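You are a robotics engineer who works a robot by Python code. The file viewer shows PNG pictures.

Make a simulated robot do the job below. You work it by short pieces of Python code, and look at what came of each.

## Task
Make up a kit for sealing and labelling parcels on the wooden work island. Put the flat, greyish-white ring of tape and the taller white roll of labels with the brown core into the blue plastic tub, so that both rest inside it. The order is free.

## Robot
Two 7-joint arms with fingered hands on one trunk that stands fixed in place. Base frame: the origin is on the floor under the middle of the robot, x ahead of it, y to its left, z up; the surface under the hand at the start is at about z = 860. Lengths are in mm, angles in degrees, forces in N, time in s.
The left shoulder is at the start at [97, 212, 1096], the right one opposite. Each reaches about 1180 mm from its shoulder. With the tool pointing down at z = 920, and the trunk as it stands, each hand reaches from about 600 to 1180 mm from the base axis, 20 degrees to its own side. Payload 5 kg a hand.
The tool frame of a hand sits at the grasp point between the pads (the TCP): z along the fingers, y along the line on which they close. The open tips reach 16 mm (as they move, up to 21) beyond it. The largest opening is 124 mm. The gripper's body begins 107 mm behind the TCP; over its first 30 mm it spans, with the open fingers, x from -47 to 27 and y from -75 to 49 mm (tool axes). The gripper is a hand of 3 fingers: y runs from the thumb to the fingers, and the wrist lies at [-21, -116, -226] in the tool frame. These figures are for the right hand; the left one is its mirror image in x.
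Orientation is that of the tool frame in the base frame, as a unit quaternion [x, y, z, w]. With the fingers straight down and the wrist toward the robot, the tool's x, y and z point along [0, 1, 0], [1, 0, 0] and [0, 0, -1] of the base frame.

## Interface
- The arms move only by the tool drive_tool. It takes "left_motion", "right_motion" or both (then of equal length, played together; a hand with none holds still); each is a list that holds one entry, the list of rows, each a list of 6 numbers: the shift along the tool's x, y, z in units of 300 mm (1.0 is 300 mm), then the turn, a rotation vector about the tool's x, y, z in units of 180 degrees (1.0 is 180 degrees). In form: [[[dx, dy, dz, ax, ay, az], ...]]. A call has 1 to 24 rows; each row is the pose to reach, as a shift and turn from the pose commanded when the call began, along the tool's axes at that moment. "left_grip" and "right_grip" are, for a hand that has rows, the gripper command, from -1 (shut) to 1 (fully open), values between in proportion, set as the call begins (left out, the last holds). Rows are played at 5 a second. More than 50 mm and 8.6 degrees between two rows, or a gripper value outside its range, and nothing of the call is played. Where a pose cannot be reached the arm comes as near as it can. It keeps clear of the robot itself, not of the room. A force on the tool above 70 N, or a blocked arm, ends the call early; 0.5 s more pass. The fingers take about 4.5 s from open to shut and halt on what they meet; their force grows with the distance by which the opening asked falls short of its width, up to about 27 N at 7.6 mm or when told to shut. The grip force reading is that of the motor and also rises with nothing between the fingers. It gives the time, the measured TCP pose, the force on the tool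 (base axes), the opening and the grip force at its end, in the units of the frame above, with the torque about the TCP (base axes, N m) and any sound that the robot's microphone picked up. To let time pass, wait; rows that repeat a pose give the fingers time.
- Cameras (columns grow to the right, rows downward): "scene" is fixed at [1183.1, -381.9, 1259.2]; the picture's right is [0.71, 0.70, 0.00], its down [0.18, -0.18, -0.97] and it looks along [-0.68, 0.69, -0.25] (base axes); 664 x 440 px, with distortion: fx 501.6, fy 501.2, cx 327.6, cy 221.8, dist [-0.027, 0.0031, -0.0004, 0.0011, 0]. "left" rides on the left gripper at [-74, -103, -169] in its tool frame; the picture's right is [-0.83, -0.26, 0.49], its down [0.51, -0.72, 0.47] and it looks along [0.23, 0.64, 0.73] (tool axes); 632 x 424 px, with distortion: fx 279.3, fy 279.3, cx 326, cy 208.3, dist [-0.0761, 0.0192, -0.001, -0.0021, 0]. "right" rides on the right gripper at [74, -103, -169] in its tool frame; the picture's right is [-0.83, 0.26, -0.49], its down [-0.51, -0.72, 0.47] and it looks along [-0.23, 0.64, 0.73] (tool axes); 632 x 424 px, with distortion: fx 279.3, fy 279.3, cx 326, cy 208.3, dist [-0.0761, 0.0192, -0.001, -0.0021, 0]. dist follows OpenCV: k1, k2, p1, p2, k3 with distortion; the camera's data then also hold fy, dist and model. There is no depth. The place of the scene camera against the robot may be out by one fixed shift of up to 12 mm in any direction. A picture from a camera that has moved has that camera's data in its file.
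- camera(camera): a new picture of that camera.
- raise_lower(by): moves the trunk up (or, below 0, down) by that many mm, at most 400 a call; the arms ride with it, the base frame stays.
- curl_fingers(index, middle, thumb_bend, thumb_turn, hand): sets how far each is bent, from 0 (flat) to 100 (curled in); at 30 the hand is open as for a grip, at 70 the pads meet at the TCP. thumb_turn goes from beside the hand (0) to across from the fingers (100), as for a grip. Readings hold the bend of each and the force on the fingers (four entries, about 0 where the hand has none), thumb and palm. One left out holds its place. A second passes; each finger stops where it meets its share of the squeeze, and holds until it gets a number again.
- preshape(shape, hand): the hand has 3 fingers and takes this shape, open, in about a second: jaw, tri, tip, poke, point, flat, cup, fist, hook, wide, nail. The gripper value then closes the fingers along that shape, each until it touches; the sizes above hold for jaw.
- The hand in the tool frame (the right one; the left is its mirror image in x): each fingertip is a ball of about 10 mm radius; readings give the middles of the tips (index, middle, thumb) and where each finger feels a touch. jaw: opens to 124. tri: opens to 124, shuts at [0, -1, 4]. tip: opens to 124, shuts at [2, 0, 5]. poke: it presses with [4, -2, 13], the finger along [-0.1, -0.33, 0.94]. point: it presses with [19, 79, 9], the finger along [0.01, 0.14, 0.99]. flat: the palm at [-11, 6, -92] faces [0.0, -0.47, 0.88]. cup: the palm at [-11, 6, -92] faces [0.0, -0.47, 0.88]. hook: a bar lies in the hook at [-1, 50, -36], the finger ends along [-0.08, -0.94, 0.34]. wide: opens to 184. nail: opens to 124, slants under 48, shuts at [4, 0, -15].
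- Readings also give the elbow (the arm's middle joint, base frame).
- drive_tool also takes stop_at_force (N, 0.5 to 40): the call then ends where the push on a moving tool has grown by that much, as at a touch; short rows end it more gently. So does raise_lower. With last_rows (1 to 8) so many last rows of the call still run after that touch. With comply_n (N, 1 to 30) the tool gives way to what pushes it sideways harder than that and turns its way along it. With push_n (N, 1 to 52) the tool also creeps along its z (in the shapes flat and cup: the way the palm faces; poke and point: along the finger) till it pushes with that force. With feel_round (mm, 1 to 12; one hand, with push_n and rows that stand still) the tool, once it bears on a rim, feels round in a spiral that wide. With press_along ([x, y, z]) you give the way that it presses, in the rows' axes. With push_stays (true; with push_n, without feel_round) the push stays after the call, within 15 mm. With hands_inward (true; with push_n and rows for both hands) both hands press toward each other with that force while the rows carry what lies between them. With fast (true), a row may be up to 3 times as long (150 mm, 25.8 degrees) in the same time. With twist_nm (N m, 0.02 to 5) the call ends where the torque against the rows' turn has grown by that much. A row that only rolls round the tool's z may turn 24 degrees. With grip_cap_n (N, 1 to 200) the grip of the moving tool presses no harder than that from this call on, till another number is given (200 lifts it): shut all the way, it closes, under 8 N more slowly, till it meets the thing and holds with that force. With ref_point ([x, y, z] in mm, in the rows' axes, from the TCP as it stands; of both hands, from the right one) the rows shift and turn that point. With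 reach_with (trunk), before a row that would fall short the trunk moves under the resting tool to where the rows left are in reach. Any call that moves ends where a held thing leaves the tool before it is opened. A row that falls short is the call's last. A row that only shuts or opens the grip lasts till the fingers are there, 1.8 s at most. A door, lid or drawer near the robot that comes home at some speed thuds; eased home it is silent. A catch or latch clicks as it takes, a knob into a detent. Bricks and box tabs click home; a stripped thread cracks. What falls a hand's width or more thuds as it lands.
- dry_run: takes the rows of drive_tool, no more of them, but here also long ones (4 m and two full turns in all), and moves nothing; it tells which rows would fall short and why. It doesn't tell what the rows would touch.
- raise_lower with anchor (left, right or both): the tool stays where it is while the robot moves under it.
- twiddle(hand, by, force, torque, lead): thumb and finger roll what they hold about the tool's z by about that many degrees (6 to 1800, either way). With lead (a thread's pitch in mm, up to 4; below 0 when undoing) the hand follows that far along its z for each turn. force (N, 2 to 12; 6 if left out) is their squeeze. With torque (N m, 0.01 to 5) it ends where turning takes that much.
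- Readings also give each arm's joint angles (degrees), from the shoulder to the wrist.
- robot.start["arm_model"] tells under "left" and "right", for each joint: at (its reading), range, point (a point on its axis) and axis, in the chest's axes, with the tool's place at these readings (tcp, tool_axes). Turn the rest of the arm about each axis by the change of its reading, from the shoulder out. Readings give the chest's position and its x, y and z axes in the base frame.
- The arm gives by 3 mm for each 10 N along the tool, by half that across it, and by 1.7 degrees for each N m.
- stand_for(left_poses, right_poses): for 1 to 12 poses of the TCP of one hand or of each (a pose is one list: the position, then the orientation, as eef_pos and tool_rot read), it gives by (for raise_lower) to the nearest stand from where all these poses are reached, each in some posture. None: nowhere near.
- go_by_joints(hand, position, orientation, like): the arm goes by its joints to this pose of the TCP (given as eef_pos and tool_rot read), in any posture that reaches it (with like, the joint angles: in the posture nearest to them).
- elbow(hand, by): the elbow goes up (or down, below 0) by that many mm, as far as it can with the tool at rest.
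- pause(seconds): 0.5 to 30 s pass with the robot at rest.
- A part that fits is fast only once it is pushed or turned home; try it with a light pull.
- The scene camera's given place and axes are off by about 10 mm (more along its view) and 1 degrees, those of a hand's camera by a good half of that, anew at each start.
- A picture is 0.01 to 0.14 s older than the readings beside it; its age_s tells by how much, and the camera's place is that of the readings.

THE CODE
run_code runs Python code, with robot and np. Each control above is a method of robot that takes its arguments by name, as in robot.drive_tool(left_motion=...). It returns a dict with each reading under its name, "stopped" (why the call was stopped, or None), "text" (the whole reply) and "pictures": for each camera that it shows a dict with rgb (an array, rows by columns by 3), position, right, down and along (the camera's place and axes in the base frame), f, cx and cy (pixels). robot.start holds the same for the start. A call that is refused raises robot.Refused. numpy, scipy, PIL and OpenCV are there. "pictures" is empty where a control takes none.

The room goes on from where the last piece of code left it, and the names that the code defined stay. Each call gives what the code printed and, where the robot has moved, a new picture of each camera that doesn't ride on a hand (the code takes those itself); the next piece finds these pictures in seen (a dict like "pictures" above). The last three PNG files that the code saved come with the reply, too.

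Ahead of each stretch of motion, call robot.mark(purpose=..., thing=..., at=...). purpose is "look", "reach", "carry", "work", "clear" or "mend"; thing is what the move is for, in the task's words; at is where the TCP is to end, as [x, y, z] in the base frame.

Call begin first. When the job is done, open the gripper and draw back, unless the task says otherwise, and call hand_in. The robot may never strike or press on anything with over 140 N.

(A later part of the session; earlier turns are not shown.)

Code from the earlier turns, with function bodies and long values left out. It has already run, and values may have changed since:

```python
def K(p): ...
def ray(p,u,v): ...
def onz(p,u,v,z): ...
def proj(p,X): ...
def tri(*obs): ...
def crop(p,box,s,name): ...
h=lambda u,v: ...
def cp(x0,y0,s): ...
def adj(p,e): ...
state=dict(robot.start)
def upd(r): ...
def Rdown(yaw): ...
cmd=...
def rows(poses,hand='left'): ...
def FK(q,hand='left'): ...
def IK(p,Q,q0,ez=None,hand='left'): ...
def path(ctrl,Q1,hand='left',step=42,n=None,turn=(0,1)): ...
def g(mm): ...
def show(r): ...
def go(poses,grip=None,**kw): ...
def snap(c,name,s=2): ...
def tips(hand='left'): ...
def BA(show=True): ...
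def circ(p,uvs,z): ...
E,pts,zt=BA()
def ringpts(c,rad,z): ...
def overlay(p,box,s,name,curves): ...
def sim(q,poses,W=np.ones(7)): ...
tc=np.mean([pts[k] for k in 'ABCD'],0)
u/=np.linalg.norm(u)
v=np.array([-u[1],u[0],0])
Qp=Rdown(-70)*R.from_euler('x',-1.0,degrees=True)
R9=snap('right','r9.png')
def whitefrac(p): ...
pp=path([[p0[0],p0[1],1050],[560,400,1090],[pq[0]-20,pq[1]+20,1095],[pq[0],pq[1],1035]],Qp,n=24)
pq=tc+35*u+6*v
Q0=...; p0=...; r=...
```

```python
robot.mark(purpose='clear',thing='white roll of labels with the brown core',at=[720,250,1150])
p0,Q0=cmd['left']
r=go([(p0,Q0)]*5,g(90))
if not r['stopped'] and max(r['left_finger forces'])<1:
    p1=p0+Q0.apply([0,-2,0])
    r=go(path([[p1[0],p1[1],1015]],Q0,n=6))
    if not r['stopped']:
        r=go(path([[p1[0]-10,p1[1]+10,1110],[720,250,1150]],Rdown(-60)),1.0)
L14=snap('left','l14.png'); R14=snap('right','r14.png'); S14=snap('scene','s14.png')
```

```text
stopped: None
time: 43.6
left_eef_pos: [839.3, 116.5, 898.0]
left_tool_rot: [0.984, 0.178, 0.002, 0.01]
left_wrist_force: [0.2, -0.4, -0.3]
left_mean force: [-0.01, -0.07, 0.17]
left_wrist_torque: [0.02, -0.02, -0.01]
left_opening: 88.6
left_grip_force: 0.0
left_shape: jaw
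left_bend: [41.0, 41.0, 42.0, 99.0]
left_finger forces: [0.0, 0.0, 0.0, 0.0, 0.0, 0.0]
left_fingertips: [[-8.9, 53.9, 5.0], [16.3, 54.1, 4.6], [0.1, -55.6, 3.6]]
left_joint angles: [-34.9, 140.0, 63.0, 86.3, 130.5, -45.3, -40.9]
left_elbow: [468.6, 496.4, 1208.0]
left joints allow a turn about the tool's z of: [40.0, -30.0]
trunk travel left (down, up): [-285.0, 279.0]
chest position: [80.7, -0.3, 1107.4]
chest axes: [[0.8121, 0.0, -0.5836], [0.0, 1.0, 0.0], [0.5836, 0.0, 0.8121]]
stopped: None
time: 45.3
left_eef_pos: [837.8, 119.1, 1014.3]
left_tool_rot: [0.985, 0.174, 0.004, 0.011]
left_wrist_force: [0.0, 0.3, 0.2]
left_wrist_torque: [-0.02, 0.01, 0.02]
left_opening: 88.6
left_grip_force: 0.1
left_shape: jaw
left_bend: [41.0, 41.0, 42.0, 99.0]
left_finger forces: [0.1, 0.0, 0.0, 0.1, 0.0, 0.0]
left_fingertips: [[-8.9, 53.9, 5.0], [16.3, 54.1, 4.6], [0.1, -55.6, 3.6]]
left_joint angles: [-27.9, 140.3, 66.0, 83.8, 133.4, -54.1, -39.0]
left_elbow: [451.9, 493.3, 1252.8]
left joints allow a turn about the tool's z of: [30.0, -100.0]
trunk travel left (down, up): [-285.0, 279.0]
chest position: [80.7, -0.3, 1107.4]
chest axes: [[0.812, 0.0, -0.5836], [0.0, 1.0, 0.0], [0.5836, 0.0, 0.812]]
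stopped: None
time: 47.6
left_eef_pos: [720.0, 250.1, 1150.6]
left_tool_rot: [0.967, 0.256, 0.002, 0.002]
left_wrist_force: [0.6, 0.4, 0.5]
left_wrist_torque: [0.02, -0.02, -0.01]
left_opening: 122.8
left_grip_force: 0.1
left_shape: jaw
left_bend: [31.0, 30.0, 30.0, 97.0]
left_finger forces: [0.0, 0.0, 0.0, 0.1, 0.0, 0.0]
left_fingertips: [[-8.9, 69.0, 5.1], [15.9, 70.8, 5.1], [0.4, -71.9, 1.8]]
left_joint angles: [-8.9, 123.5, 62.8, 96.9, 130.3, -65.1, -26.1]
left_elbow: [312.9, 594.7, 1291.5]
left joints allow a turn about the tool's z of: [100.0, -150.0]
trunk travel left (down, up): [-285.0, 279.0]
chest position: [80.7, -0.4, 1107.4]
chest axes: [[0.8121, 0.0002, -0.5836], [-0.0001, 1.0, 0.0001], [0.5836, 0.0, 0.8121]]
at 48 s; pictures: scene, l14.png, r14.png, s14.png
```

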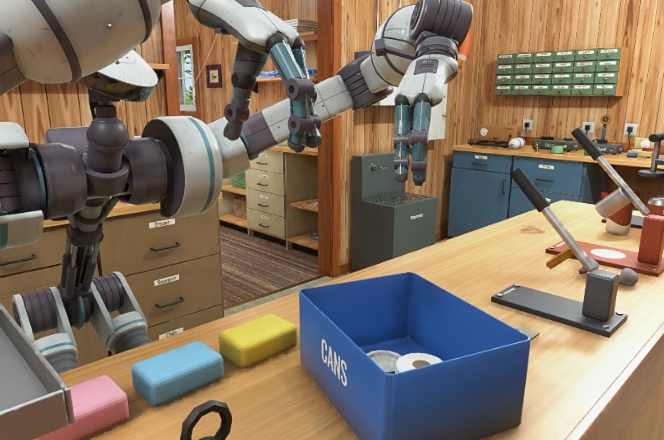

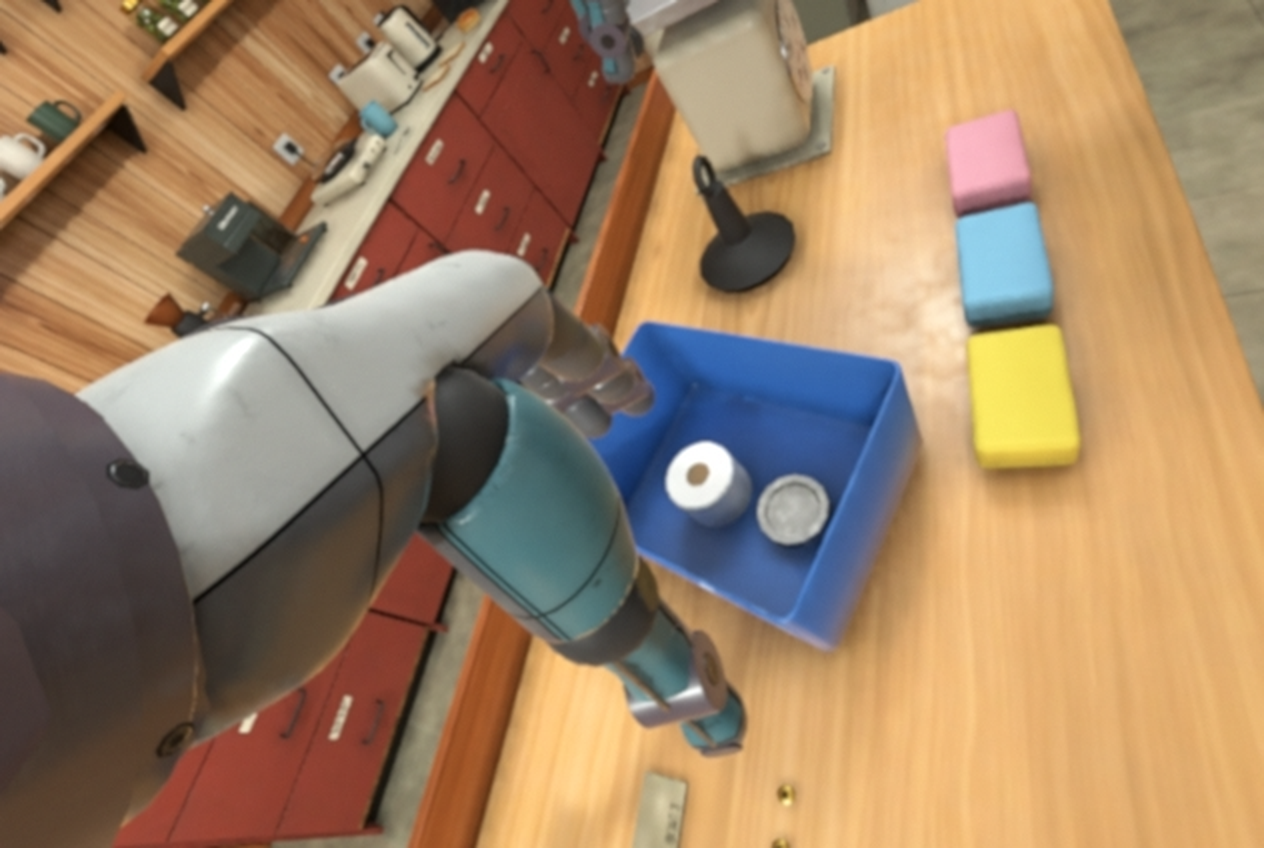

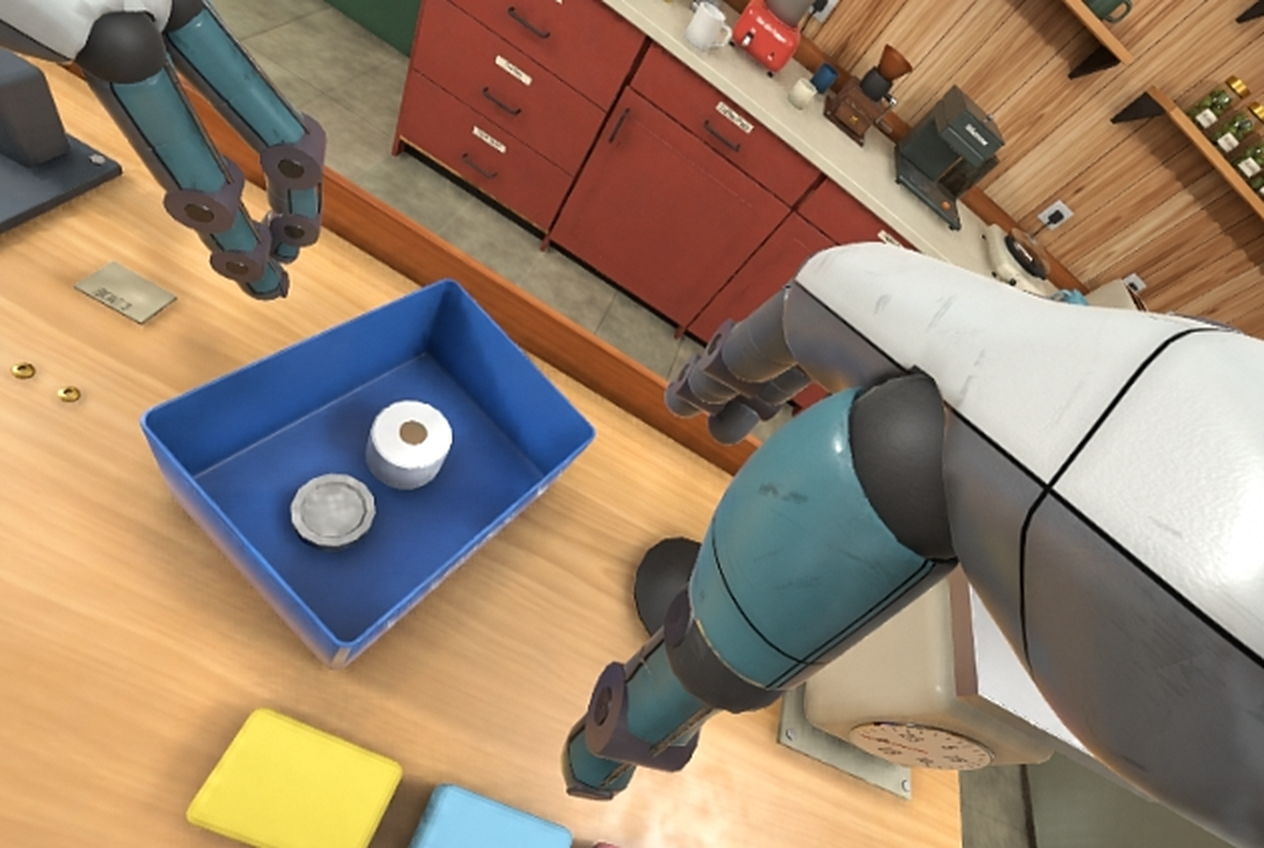

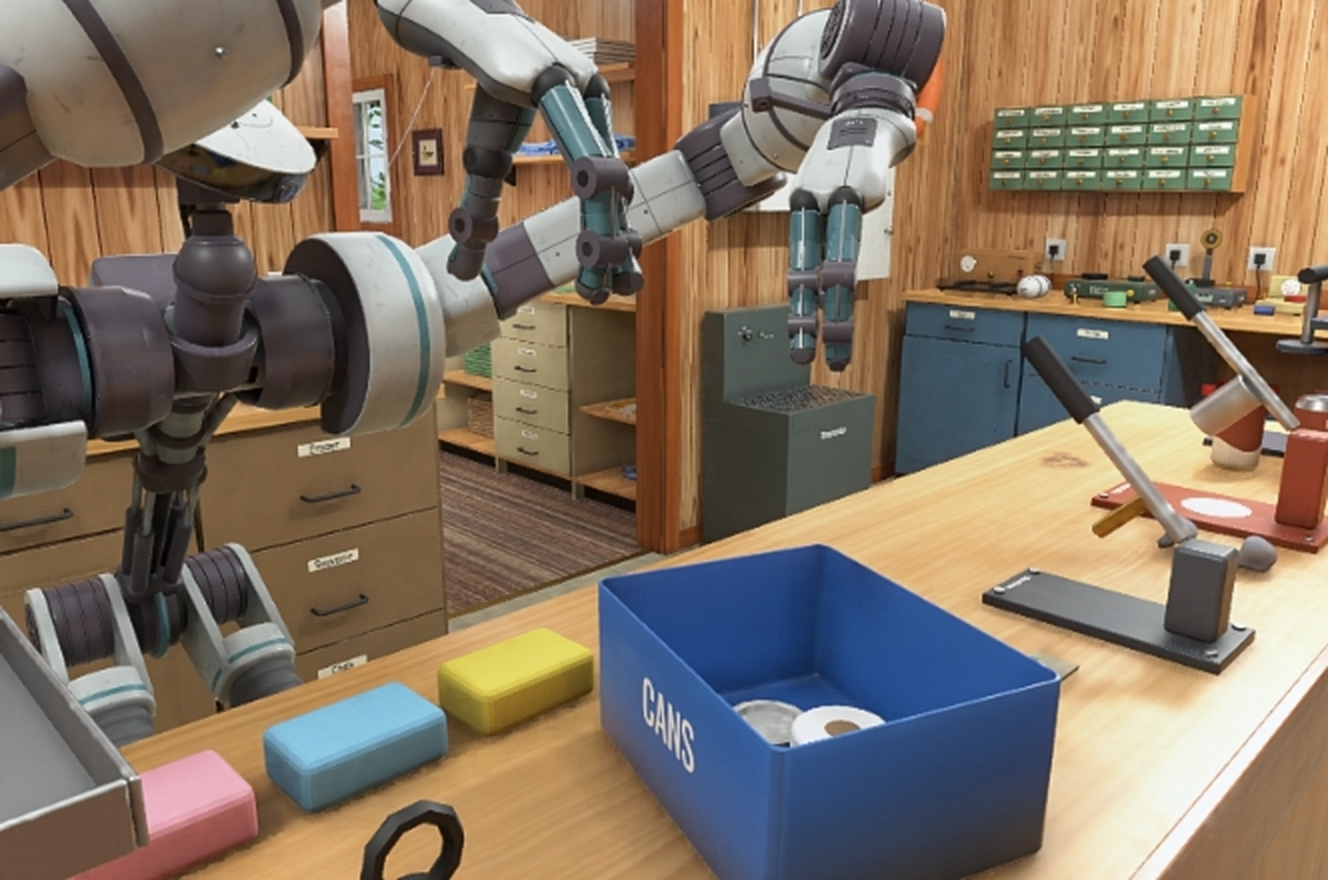

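Request:
hand_in()

```text
Handed in.
```

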